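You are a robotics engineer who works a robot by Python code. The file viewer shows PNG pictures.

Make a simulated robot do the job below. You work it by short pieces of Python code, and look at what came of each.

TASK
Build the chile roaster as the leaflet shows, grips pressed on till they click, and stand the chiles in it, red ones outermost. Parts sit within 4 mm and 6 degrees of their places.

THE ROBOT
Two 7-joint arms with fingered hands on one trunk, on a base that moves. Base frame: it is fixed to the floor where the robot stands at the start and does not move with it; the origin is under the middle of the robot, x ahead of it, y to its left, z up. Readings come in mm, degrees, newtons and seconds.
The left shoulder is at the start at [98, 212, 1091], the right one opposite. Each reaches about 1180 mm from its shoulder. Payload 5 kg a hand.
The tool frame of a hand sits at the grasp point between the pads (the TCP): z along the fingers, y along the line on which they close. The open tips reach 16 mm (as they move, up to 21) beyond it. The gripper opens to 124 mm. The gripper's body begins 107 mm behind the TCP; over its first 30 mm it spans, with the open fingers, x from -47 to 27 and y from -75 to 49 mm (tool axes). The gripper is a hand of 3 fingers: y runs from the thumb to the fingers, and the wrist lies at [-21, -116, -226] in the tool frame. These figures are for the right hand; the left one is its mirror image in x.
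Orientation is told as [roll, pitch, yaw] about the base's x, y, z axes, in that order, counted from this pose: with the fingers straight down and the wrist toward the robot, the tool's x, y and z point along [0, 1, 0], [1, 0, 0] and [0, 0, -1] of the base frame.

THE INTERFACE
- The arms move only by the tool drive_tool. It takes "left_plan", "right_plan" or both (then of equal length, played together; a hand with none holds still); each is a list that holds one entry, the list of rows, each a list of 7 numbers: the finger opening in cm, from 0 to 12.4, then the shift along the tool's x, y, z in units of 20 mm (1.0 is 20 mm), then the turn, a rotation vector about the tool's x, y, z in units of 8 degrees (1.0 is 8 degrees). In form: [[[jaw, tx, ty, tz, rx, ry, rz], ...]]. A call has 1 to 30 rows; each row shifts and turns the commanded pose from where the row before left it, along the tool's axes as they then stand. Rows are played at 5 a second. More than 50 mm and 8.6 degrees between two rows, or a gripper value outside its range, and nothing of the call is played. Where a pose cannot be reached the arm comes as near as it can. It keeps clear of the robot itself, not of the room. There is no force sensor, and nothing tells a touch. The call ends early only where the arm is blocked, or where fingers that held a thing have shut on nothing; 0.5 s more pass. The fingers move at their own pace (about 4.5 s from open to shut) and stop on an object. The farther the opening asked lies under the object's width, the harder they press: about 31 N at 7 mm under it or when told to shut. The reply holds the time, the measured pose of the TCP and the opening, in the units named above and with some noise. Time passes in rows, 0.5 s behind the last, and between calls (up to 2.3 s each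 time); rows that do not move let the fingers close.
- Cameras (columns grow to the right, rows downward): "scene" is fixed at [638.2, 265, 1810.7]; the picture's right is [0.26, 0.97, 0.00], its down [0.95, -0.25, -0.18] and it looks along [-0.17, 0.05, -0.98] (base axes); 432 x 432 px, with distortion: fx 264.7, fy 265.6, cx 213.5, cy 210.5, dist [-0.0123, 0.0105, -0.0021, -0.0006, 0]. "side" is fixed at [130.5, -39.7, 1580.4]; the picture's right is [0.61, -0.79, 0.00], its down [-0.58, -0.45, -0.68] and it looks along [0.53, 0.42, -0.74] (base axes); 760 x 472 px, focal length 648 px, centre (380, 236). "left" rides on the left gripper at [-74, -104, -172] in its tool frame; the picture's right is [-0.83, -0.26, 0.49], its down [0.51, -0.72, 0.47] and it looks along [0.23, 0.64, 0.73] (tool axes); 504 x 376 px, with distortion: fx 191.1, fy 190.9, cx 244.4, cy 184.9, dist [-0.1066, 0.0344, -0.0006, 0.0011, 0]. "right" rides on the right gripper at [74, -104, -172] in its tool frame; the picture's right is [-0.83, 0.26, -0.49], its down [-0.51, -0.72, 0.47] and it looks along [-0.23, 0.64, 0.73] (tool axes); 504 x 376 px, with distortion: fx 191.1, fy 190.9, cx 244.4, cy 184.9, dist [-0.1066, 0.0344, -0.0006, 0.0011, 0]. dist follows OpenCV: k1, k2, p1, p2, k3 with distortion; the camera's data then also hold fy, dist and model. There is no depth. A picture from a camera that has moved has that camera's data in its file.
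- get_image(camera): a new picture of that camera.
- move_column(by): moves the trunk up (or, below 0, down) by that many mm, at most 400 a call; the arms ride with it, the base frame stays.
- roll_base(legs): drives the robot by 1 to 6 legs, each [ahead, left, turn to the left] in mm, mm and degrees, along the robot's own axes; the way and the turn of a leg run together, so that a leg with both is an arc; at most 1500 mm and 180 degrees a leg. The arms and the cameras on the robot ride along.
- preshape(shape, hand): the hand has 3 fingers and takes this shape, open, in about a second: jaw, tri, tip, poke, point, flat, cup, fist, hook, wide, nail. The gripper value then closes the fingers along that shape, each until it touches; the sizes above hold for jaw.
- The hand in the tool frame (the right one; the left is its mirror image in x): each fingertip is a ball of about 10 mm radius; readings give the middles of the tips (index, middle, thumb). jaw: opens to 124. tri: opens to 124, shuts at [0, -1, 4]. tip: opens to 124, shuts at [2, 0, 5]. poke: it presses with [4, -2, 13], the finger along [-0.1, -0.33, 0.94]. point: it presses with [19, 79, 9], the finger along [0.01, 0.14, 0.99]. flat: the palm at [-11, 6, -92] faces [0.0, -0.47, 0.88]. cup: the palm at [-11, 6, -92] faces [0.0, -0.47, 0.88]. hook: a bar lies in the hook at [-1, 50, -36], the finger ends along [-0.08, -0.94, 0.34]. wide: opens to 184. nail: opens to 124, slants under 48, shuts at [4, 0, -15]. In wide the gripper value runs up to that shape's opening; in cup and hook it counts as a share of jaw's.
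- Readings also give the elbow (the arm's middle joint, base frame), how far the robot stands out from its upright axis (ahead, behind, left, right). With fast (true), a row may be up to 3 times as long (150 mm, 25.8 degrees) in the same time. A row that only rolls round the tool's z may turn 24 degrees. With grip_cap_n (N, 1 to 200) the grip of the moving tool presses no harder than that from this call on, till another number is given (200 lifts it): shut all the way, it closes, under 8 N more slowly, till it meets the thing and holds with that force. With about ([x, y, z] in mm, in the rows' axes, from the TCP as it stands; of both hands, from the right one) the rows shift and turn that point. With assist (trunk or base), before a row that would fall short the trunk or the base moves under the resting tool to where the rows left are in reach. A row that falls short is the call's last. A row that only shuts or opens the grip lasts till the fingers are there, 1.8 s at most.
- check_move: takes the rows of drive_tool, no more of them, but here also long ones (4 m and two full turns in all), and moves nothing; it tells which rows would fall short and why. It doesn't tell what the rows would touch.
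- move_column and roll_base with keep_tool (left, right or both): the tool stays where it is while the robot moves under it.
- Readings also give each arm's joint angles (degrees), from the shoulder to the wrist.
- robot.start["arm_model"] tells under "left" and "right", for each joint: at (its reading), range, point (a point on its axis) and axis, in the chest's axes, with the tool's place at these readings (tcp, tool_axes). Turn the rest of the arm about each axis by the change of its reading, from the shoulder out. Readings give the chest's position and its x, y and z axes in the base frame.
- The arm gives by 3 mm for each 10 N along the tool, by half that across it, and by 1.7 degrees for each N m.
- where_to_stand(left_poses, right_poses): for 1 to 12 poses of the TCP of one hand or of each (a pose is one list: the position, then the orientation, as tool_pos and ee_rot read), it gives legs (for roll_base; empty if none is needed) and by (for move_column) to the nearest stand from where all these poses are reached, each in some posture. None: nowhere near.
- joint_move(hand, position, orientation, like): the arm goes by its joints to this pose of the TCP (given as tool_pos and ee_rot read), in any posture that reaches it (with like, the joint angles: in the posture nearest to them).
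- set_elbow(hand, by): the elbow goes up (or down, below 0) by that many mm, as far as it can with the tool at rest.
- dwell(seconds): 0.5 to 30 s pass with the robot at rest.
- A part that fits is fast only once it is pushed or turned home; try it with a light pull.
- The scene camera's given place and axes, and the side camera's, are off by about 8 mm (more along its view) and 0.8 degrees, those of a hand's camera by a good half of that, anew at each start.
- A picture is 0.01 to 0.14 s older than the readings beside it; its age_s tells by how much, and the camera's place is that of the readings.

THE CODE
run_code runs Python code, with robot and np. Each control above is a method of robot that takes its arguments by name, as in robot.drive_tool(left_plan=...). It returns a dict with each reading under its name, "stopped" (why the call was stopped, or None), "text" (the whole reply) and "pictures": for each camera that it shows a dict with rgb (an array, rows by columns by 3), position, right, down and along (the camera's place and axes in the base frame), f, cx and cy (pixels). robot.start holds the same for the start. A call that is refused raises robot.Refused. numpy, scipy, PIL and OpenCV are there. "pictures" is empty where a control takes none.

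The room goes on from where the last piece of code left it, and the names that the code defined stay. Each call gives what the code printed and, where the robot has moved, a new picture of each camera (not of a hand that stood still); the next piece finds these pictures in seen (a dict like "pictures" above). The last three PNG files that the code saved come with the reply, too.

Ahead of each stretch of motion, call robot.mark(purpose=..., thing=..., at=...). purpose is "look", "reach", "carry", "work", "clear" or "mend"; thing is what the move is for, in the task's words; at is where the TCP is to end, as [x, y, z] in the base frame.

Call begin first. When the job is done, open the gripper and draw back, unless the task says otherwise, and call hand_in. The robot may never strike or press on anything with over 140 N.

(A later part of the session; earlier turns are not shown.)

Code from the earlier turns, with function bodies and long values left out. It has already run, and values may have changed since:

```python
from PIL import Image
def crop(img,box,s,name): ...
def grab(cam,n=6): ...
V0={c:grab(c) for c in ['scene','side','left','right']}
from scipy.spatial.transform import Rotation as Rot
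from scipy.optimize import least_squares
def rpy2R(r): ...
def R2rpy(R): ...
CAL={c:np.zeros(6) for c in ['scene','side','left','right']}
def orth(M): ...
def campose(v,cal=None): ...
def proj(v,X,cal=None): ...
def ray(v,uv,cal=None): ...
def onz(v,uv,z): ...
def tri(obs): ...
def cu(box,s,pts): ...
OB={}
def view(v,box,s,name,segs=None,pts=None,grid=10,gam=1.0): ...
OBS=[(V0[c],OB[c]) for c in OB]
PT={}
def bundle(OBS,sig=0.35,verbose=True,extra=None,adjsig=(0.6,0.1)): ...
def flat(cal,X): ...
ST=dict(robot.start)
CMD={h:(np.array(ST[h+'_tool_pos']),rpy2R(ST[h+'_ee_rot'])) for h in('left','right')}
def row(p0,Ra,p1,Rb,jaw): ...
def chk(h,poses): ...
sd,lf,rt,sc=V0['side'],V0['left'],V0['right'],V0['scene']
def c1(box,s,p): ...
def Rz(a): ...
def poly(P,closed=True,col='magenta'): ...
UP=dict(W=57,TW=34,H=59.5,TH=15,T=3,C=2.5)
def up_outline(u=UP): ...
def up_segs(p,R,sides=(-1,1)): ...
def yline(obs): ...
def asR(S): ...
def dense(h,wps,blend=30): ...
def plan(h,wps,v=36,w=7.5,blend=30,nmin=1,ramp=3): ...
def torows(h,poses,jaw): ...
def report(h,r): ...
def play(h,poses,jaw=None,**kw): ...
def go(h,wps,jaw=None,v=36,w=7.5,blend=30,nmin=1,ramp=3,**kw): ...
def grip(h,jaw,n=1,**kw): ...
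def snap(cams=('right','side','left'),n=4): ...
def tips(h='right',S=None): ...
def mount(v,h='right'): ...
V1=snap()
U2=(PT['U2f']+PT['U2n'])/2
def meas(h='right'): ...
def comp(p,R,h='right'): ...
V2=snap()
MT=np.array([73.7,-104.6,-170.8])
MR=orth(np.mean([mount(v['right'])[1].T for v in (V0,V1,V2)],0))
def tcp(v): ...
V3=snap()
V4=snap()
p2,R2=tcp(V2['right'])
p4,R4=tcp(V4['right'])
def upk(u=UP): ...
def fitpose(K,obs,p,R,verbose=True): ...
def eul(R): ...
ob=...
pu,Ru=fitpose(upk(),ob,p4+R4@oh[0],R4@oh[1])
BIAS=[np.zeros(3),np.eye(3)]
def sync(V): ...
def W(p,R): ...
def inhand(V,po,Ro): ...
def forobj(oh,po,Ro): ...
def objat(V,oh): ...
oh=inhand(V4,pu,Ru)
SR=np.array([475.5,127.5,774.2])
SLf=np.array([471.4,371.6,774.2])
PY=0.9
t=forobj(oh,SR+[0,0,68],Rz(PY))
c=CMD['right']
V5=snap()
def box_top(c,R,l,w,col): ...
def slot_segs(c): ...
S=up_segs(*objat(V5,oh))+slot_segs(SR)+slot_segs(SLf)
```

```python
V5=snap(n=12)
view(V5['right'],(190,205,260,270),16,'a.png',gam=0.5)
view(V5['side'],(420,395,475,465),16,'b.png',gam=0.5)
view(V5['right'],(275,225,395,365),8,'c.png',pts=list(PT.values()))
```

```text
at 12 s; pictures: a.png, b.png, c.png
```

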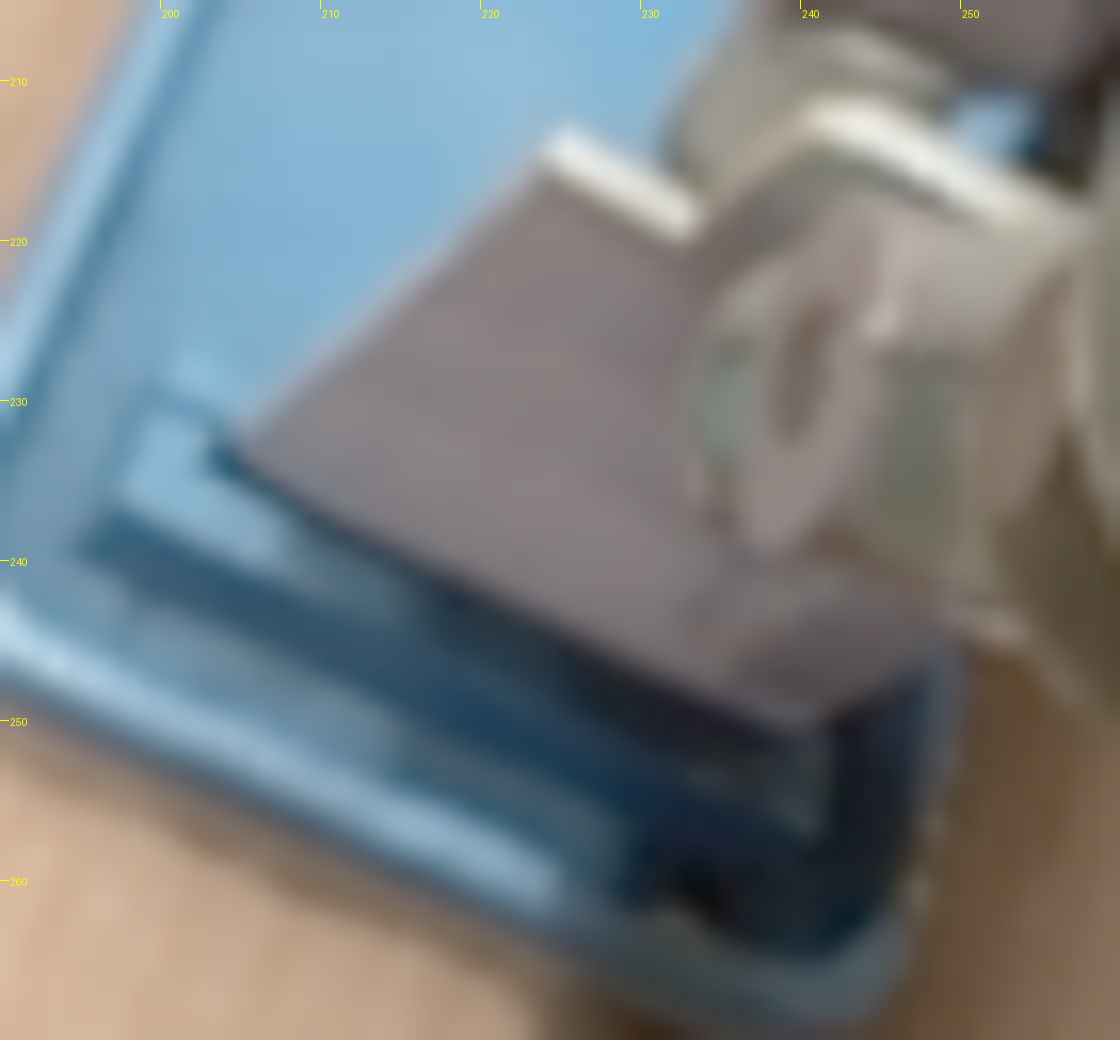

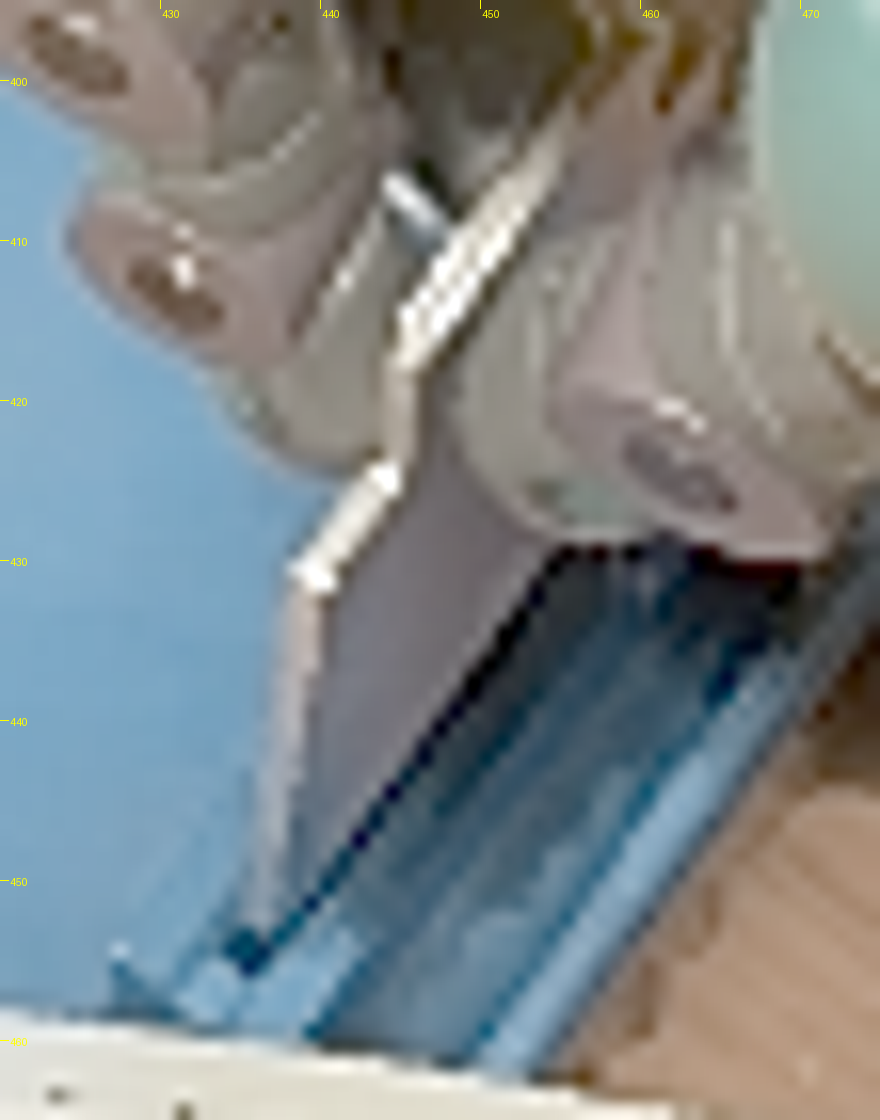

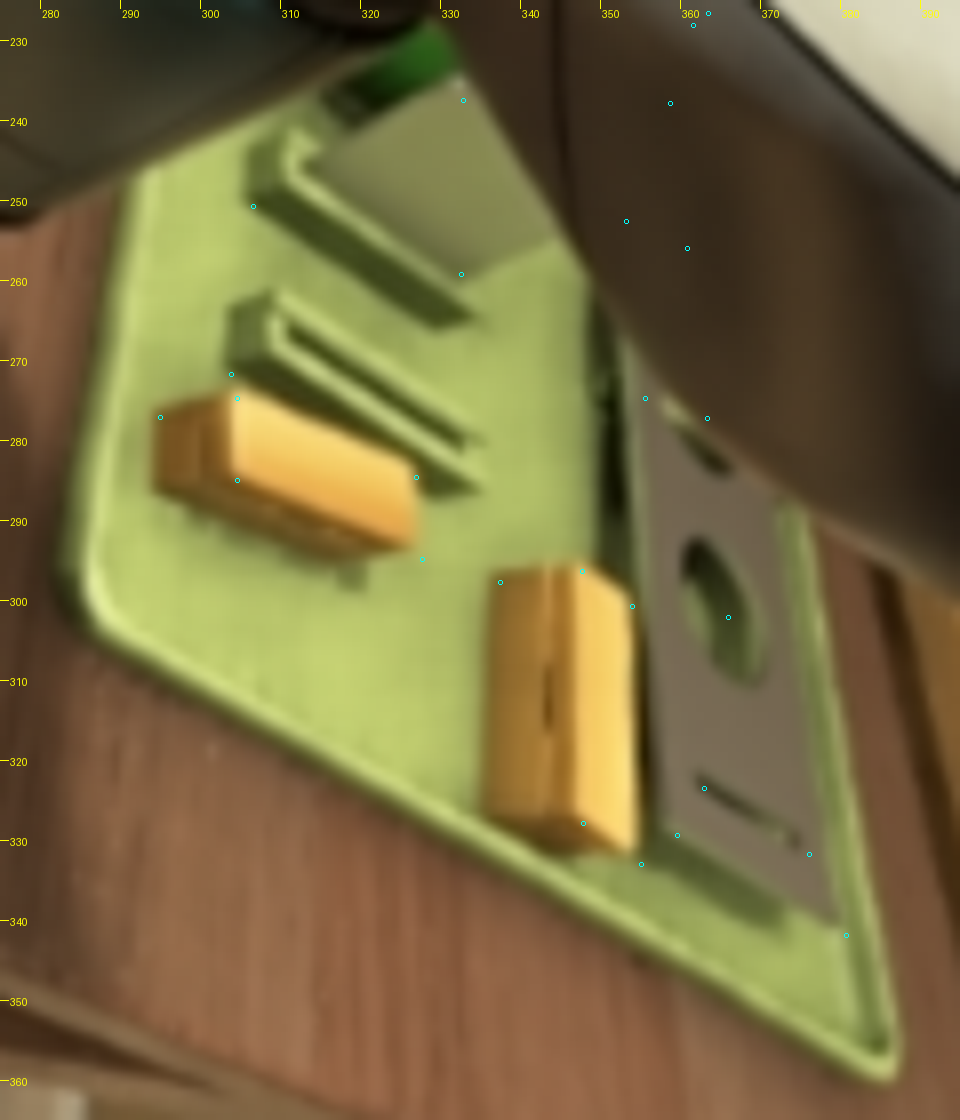

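```python
o=cu((275,225),8,dict(G1nl=(233,390),G1nr=(234,474),G1fl=(414,468),G1fr=(417,549),G1bnl=(155,410),G2nl=(576,565),G2fl=(629,600),G2nr=(577,817),G2fr=(636,857),G2bnl=(490,573),H4=(724,612),SRn=(699,781),SRf=(803,846),D=(668,830),C=(838,930),K1=(248,200),K2=(226,367)))
o.update(cu((190,205),16,dict(PRnr=(113,500),PRfr=(822,843),PRn=(216,445),PRnl=(185,340))))
OBS.append((V5['right'],o))
view(V5['right'],(220,65,445,175),5,'a.png',pts=list(PT.values()))
OB['side'].update(cu((410,395),12,dict(PRfl=(566,230))))
s=bundle(OBS,extra=flat)
print(CAL,[v.get('adj') for v,o in OBS])
for k,v in PT.items():
    if k[0] in 'PT': print(k,v,end='; ')
UP.update(T=3,W=56,H=60,TH=20)
ob=[(V5['right'],cu((190,205),16,dict(sn=(552,142),inn=(692,225),tn=(835,112),bnR=(225,455),bfR=(798,735)))),(V5['side'],cu((420,395),16,dict(sn=(313,582),inn=(390,475),tn=(428,320),bnR=(275,940),bnL=(245,920))))]
for k in ['sn','inn','tn','bnR']: print(k,*tri([(v,o[k]) for v,o in ob if k in o]))
pu,Ru=fitpose(upk(),ob,*objat(V5,oh)); print(pu,eul(Ru),'bottom',pu+Ru@[0,0,-60])
```

```text
side rms 0.21 {}
scene rms 0.25 {}
right rms 0.20 {}
left rms 0.21 {}
right rms 0.21 {}
right rms 0.19 {}
{'scene': array([-0.23, -0.76, -2.28, -0.57, -0.63,  0.14]), 'side': array([-0.81,  0.64,  6.4 , -0.4 , -0.41,  0.14]), 'left': array([-0.83,  1.41, -1.49, -0.29, -0.09,  0.17]), 'right': array([-0.54, -0.1 , -2.07, -0.48,  0.08,  0.23])} [None, None, array([ 0.06, -0.  , -0.01, -0.02, -0.  , -0.04]), array([-0.05,  0.05,  0.01,  0.03,  0.02,  0.01]), array([-0.21,  0.21,  0.11,  0.02,  0.08, -0.01]), array([ 0.2 , -0.28, -0.09, -0.04, -0.06,  0.01])]
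PLf [499.58 372.53 774.56]; PLfl [506.22 380.61 774.14]; PLfr [505.75 364.63 774.  ]; PLn [441.89 372.14 773.85]; PLnl [436.13 378.9  774.24]; PLnr [436.27 363.94 774.23]; PRf [504.04 127.5  772.66]; PRfl [509.76 135.8  774.12]; PRfr [510.39 120.1  774.05]; T1 [531.94 420.42 753.98]; T2 [501.92 420.04 754.06]; T3 [607.72 375.21 754.02]; Tnl [416.25 943.81 753.94]; PRn [445.7  127.49 772.26]; PRnl [439.41 135.08 774.21]; PRnr [439.18 119.14 773.59]; sn [445.51 124.6  843.21] [ 0.2   0.   -0.07  0.2 ]
inn [457.58 125.52 840.91] [-0.16 -0.01  0.07 -0.15]
tn [459.02 125.52 861.14] [ 0.92  0.15 -0.49  0.89]
bnR [445.2  123.39 781.87] [ 0.23 -0.04 -0.02  0.21]
res [ 0.21  0.29 -0.27 -0.39  0.99  0.08  0.43  0.04 -0.48 -0.1  -0.22  0.13  0.09  0.01 -0.33  0.92  0.16  0.02  0.07 -0.12]
[473.95 125.3  841.85] [-0.21  0.49  0.54] bottom [473.44 125.08 781.85]
at 12 s; pictures: a.png
```

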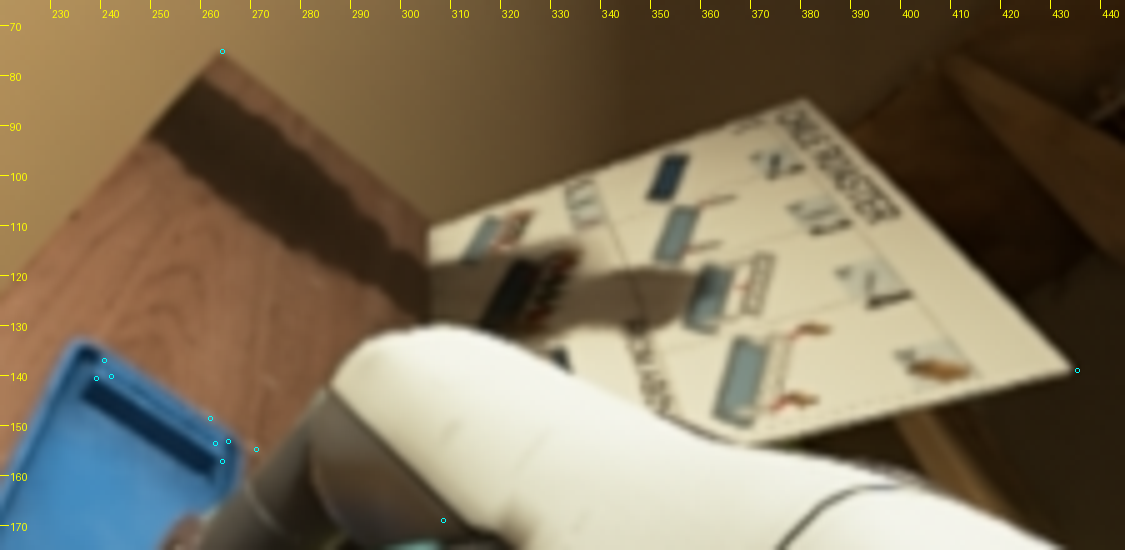

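```python
SR=np.array([474.8,127.5,774.1]); SLf=np.array([471.0,372.1,774.1]); PY=0.85
sync(V5); oh=inhand(V5,pu,Rot.from_euler('xyz',[-0.2,0.25,0.6],degrees=True).as_matrix())
t=forobj(oh,SR+[0,0,61.5],Rz(PY))
go('right',[W(*t)],v=4)
V6=snap(n=10); sync(V6); print(objat(V6,oh)[0],eul(objat(V6,oh)[1]))
S=up_segs(*objat(V6,oh))+slot_segs(SR)
view(V6['right'],(190,205,260,270),16,'a.png',S,gam=0.5)
view(V6['side'],(420,395,475,465),16,'b.png',S,gam=0.5)
view(V6['right'],(190,205,260,270),16,'c.png',gam=0.5)
```

```text
t 13.1 stopped None pos [474.2 127.3 846. ] rot [-0.4, -4.7, 90.4] open 0.0 | err [ 0.76  0.27 -0.05] [0.06 0.02 0.01]
[476.37 129.01 835.8 ] [ 0.11 -0.12  0.64]
at 13 s; pictures: scene, right, side, a.png, b.png, c.png
```

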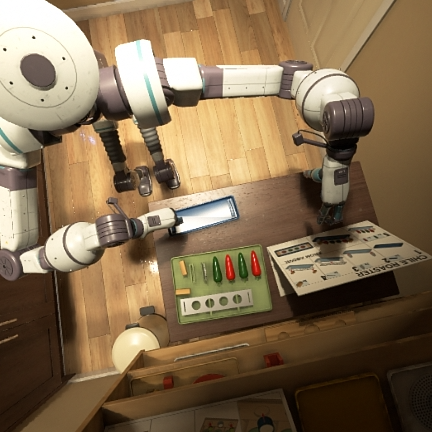

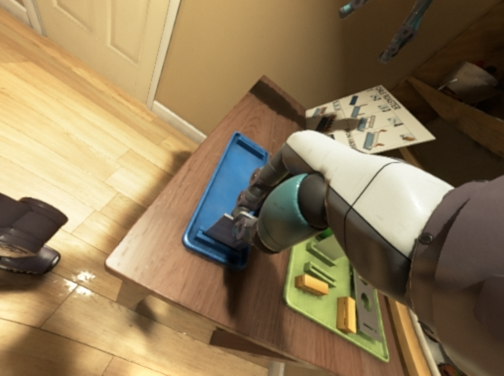

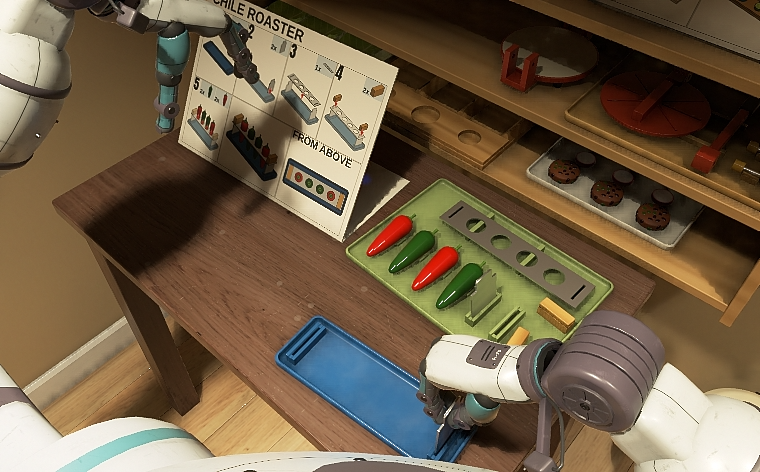

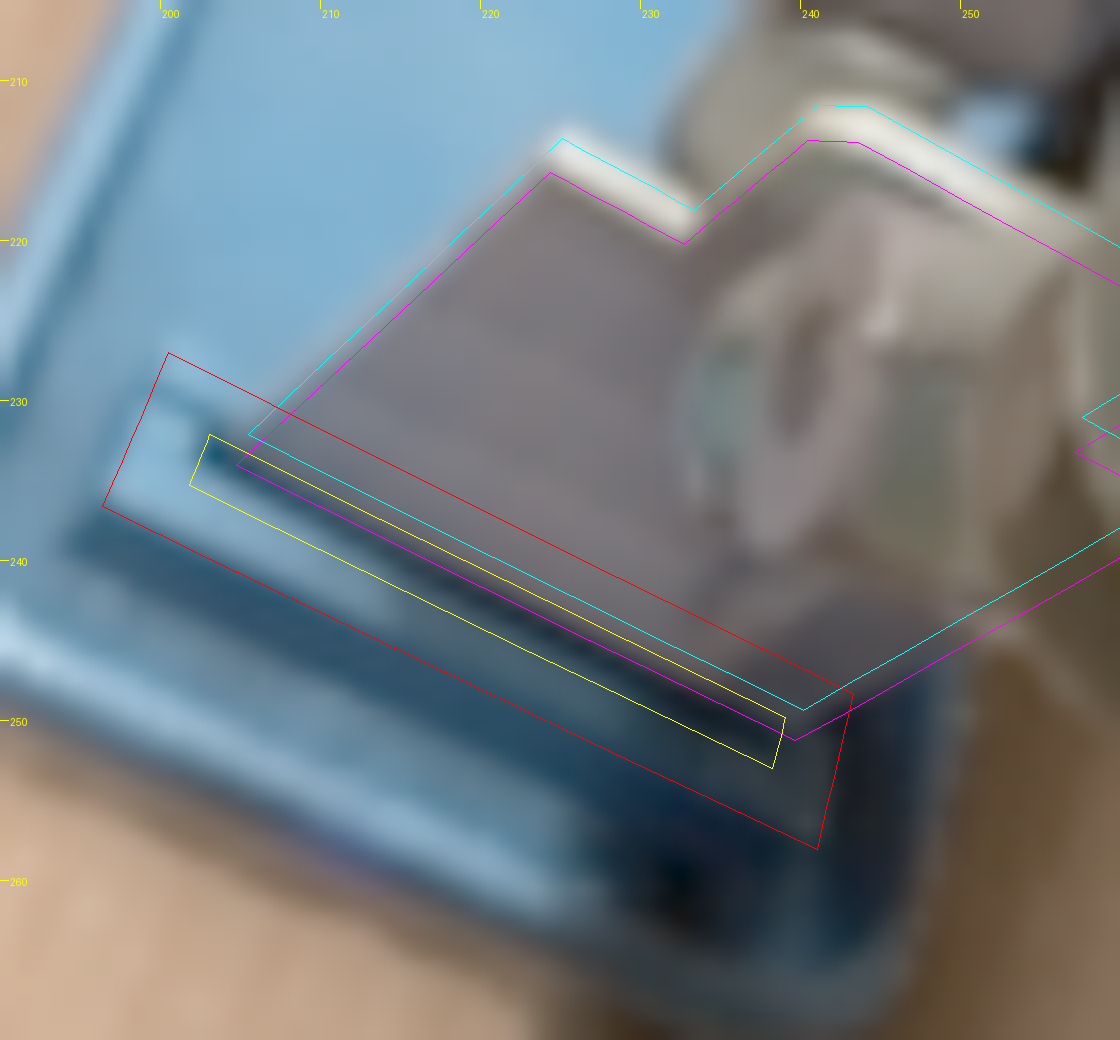

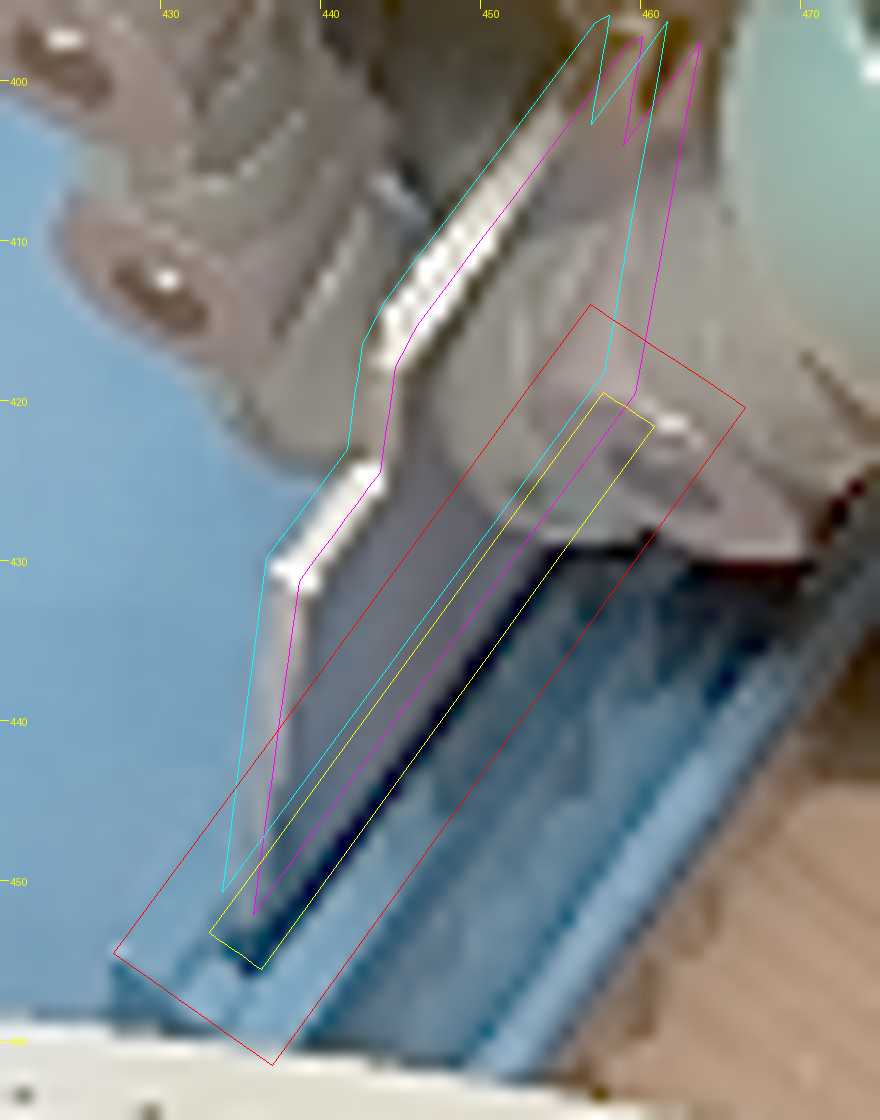

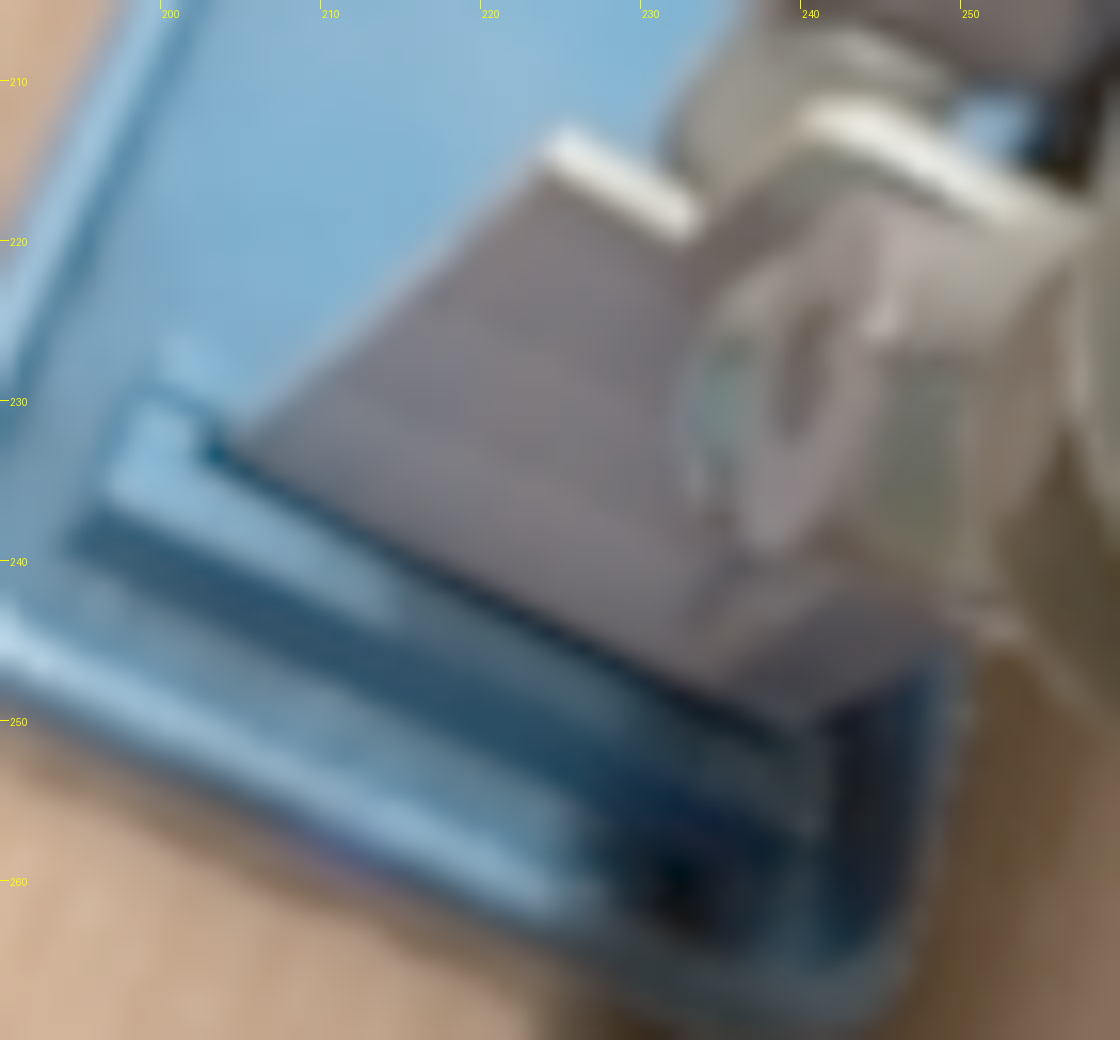

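```python
c=CMD['right']
play('right',[(c[0]+d,c[1]) for d in np.array([[-0.7,0,-0.5],[-0.7,0,-2],[-0.7,0,-4],[-0.7,0,-6]])])
V7=snap(n=10); print(tcp(V7['right'])[0]-CMD['right'][0], ST['right_fingertips'])
view(V7['right'],(190,205,260,270),16,'a.png',gam=0.5)
view(V7['side'],(420,395,475,465),16,'b.png',gam=0.5)
```

```text
t 14.1 stopped None pos [473.1 126.9 839.1] rot [-0.3, -4.7, 90.4] open 0.0 | err [ 0.36 -0.13 -0.95] [0.06 0.12 0.02]
[-0.12 -0.45 -0.22] [[8.8, 7.9, 3.8], [-13.7, 9.3, 4.6], [0.9, -8.0, 2.8]]
at 14 s; pictures: scene, right, side, a.png, b.png
```

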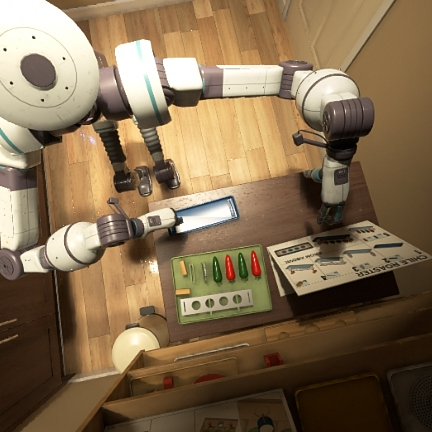

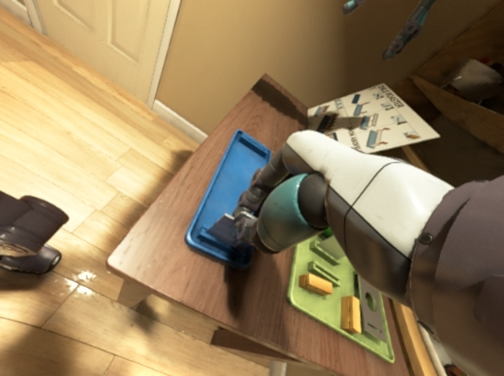

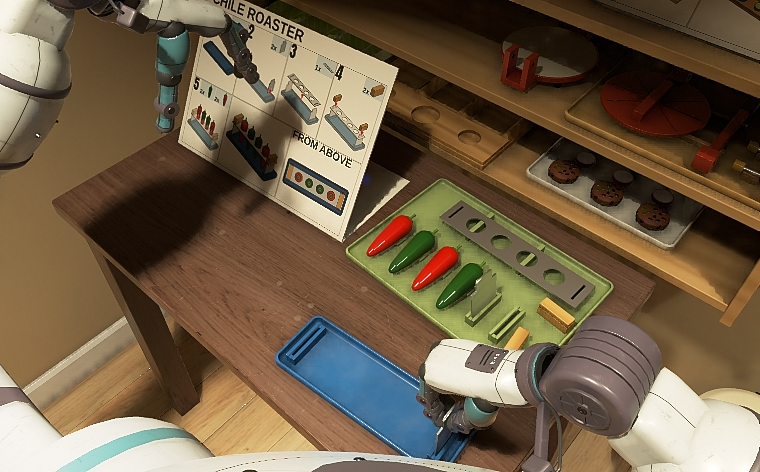

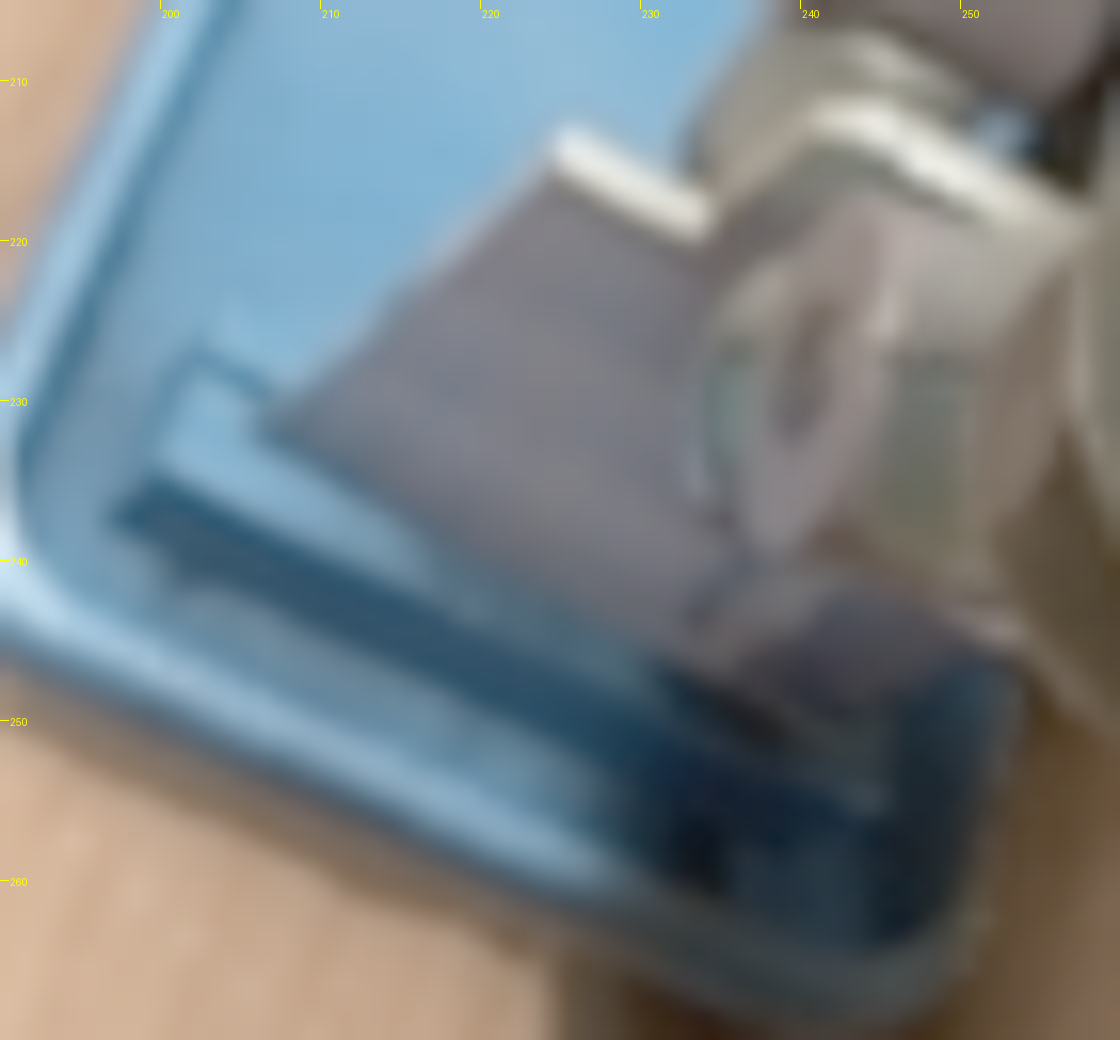

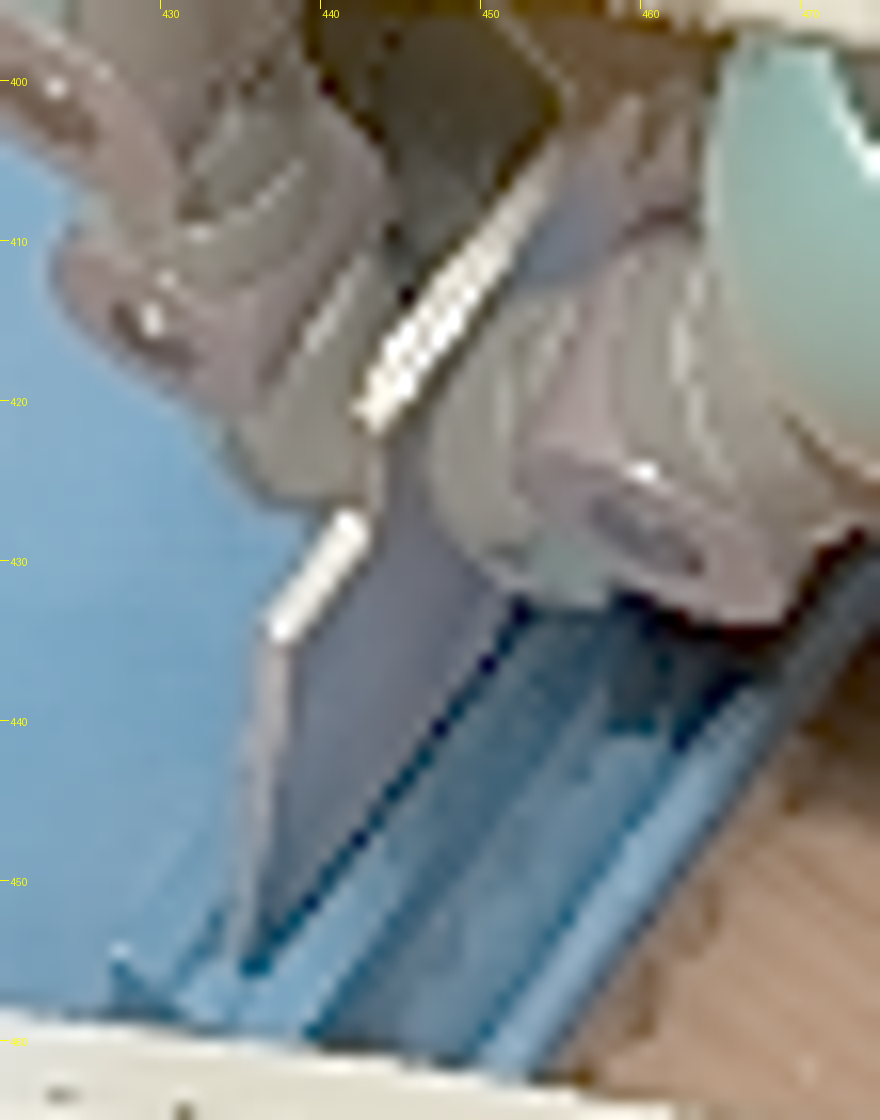

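```python
def multi(views,box,s,name,gam=0.5,norm=False,segs=None):
    ims=[]
    for i,v in enumerate(views):
        vv=dict(v)
        if norm:
            a=np.asarray(v['rgb'],float); sub=a[box[1]:box[3],box[0]:box[2]]; vv['rgb']=a*255/np.percentile(sub,norm)
        view(vv,box,s,'/tmp/t.png',gam=gam,segs=segs[i] if segs else None); ims.append(np.array(Image.open('/tmp/t.png')))
    Image.fromarray(np.hstack(ims)).save(name)
multi([V6['right'],V7['right']],(225,232,260,262),20,'a.png',gam=0.8,norm=85)
multi([V6['right'],V7['right']],(196,205,246,245),14,'b.png',gam=0.8)
multi([V6['side'],V7['side']],(425,395,470,462),14,'c.png',gam=0.6)
```

```text
at 14 s; pictures: b.png, t.png, c.png
```

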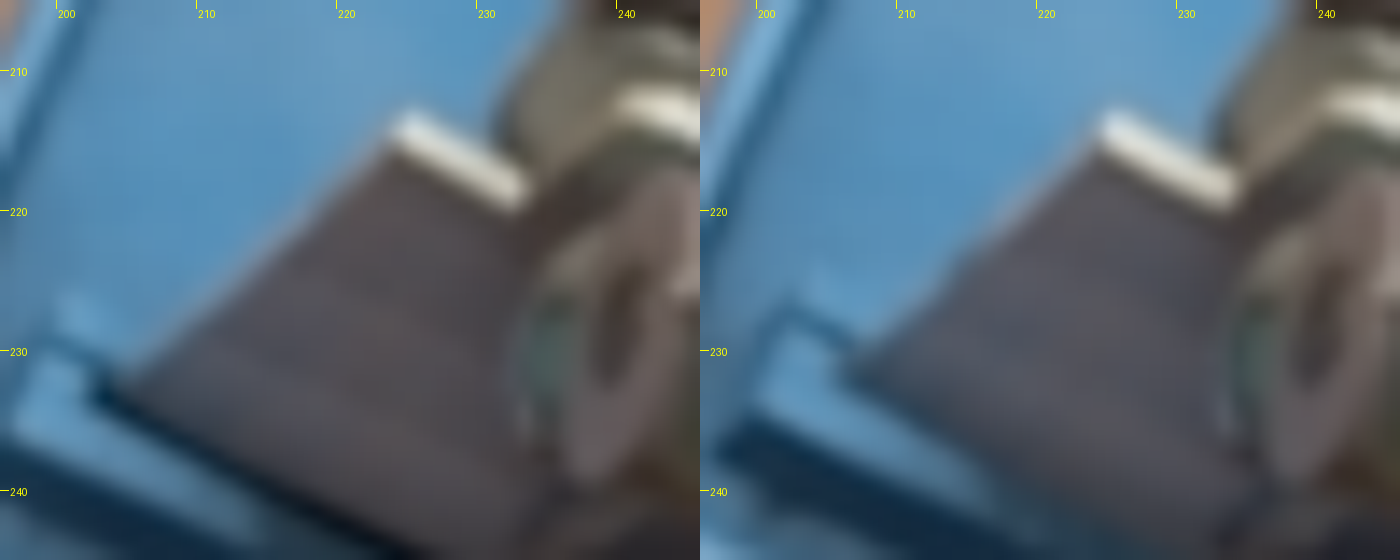

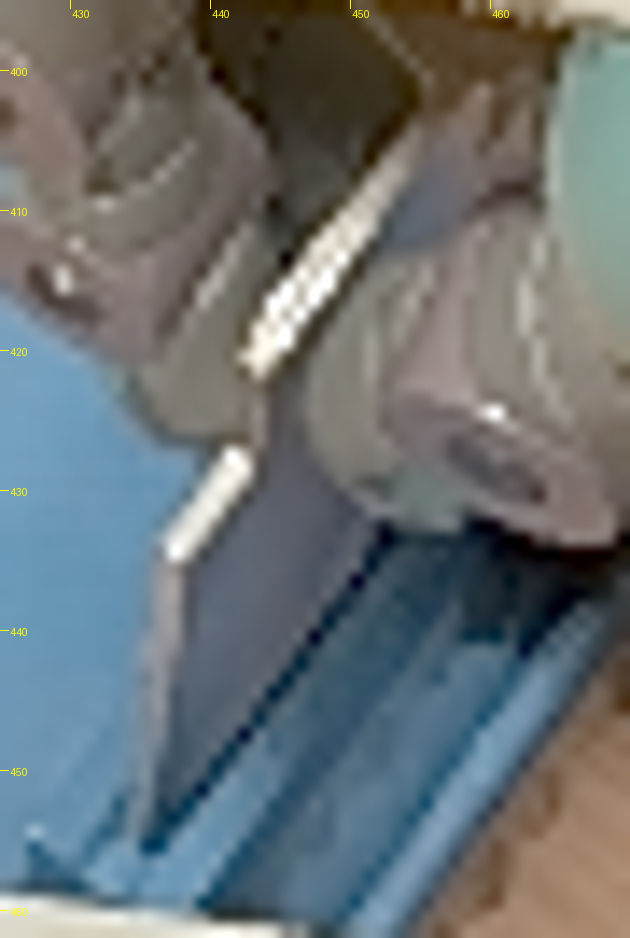

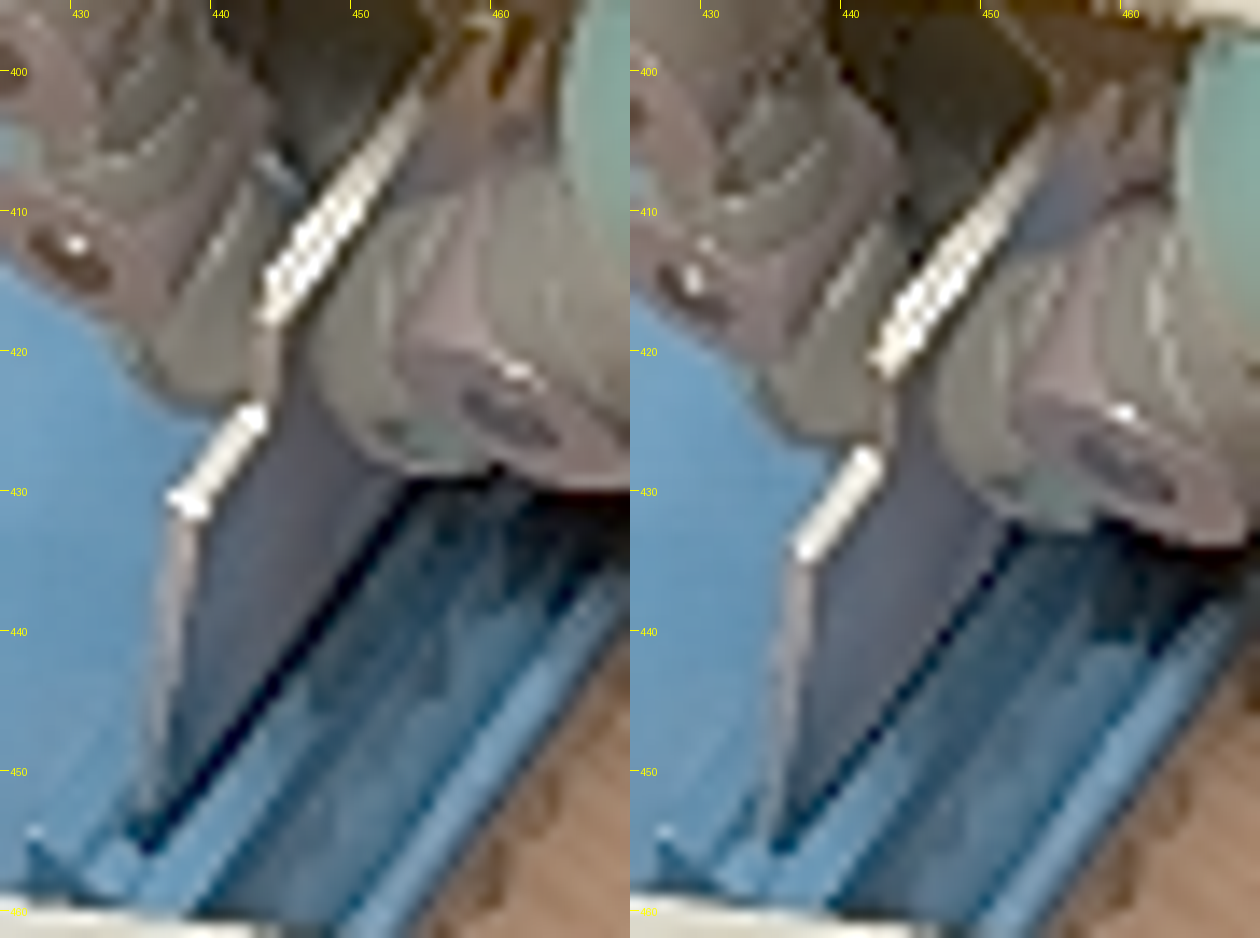

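View /workdir/runs/start0/a.png

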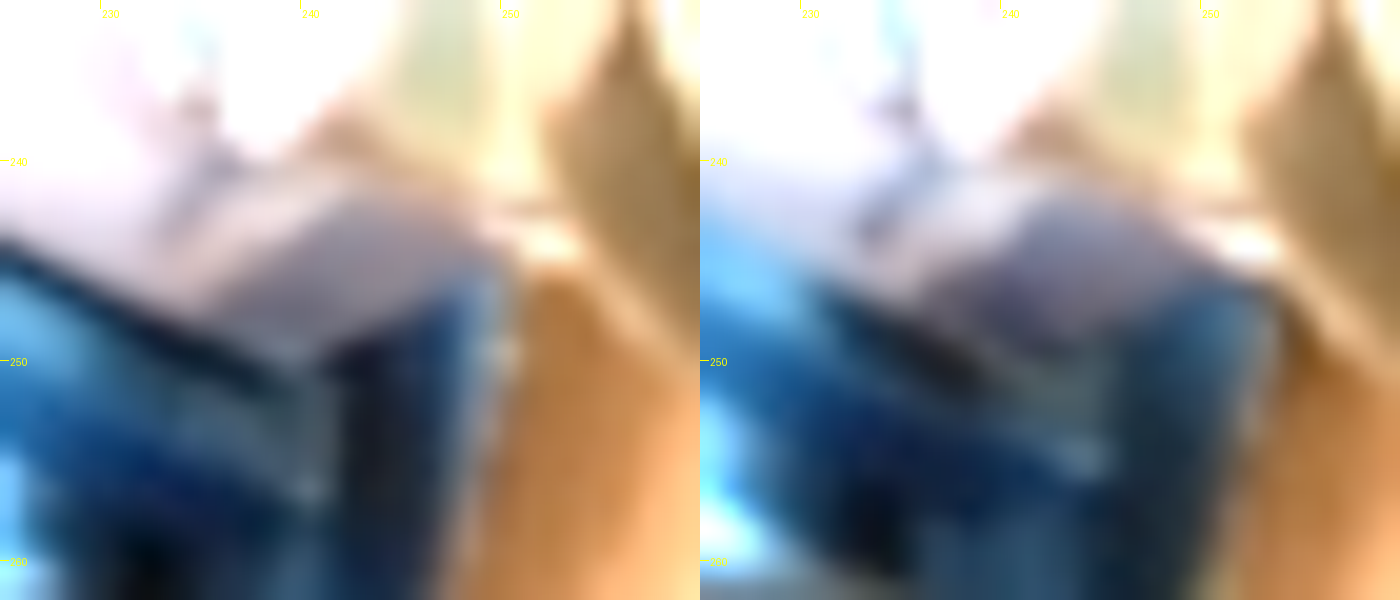

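```python
import io
def multi(views,box,s,name,gam=0.5,norm=False,segs=None):
    ims=[]
    for i,v in enumerate(views):
        vv=dict(v); b=box[i] if np.ndim(box)==2 else box
        if norm:
            a=np.asarray(v['rgb'],float); sub=a[b[1]:b[3],b[0]:b[2]]; vv['rgb']=a*255/np.percentile(sub,norm)
        view(vv,b,s,'t.bmp',gam=gam,segs=segs[i] if segs else None); ims.append(np.array(Image.open('t.bmp')))
    H=max(i.shape[0] for i in ims)
    Image.fromarray(np.hstack([np.pad(i,((0,H-i.shape[0]),(0,4),(0,0))) for i in ims])).save(name)
def rel(ds,jaw=None,h='right',**kw):
    c=CMD[h]; return play(h,[(c[0]+d,c[1]) for d in np.array(ds,float)],jaw,**kw)
rel([[0.4,0,-2],[0.5,0,-4.5],[0.5,0,-7],[0.5,0,-9]])
V8=snap(n=8); print(tcp(V8['right'])[0]-CMD['right'][0], ST['right_fingertips'])
multi([V7['right'],V8['right']],(196,205,260,262),11,'a.png',gam=0.6)
multi([V7['side'],V8['side']],(425,395,470,462),14,'c.png',gam=0.6)
print(proj(sd,[[447,127,829.6],[447.5,127,820.6]]))
```

```text
t 15.2 stopped None pos [473.4 126.9 831.4] rot [-0.3, -4.7, 90.4] open 0.0 | err [ 0.16 -0.13  0.35] [0.06 0.12 0.02]
[-0.55 -0.11 -1.11] [[8.8, 7.9, 3.8], [-13.7, 9.3, 4.6], [0.9, -8.0, 2.8]]
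[[437.87 434.52]
 [437.67 437.47]]
at 15 s; pictures: scene, right, side, a.png, c.png
```

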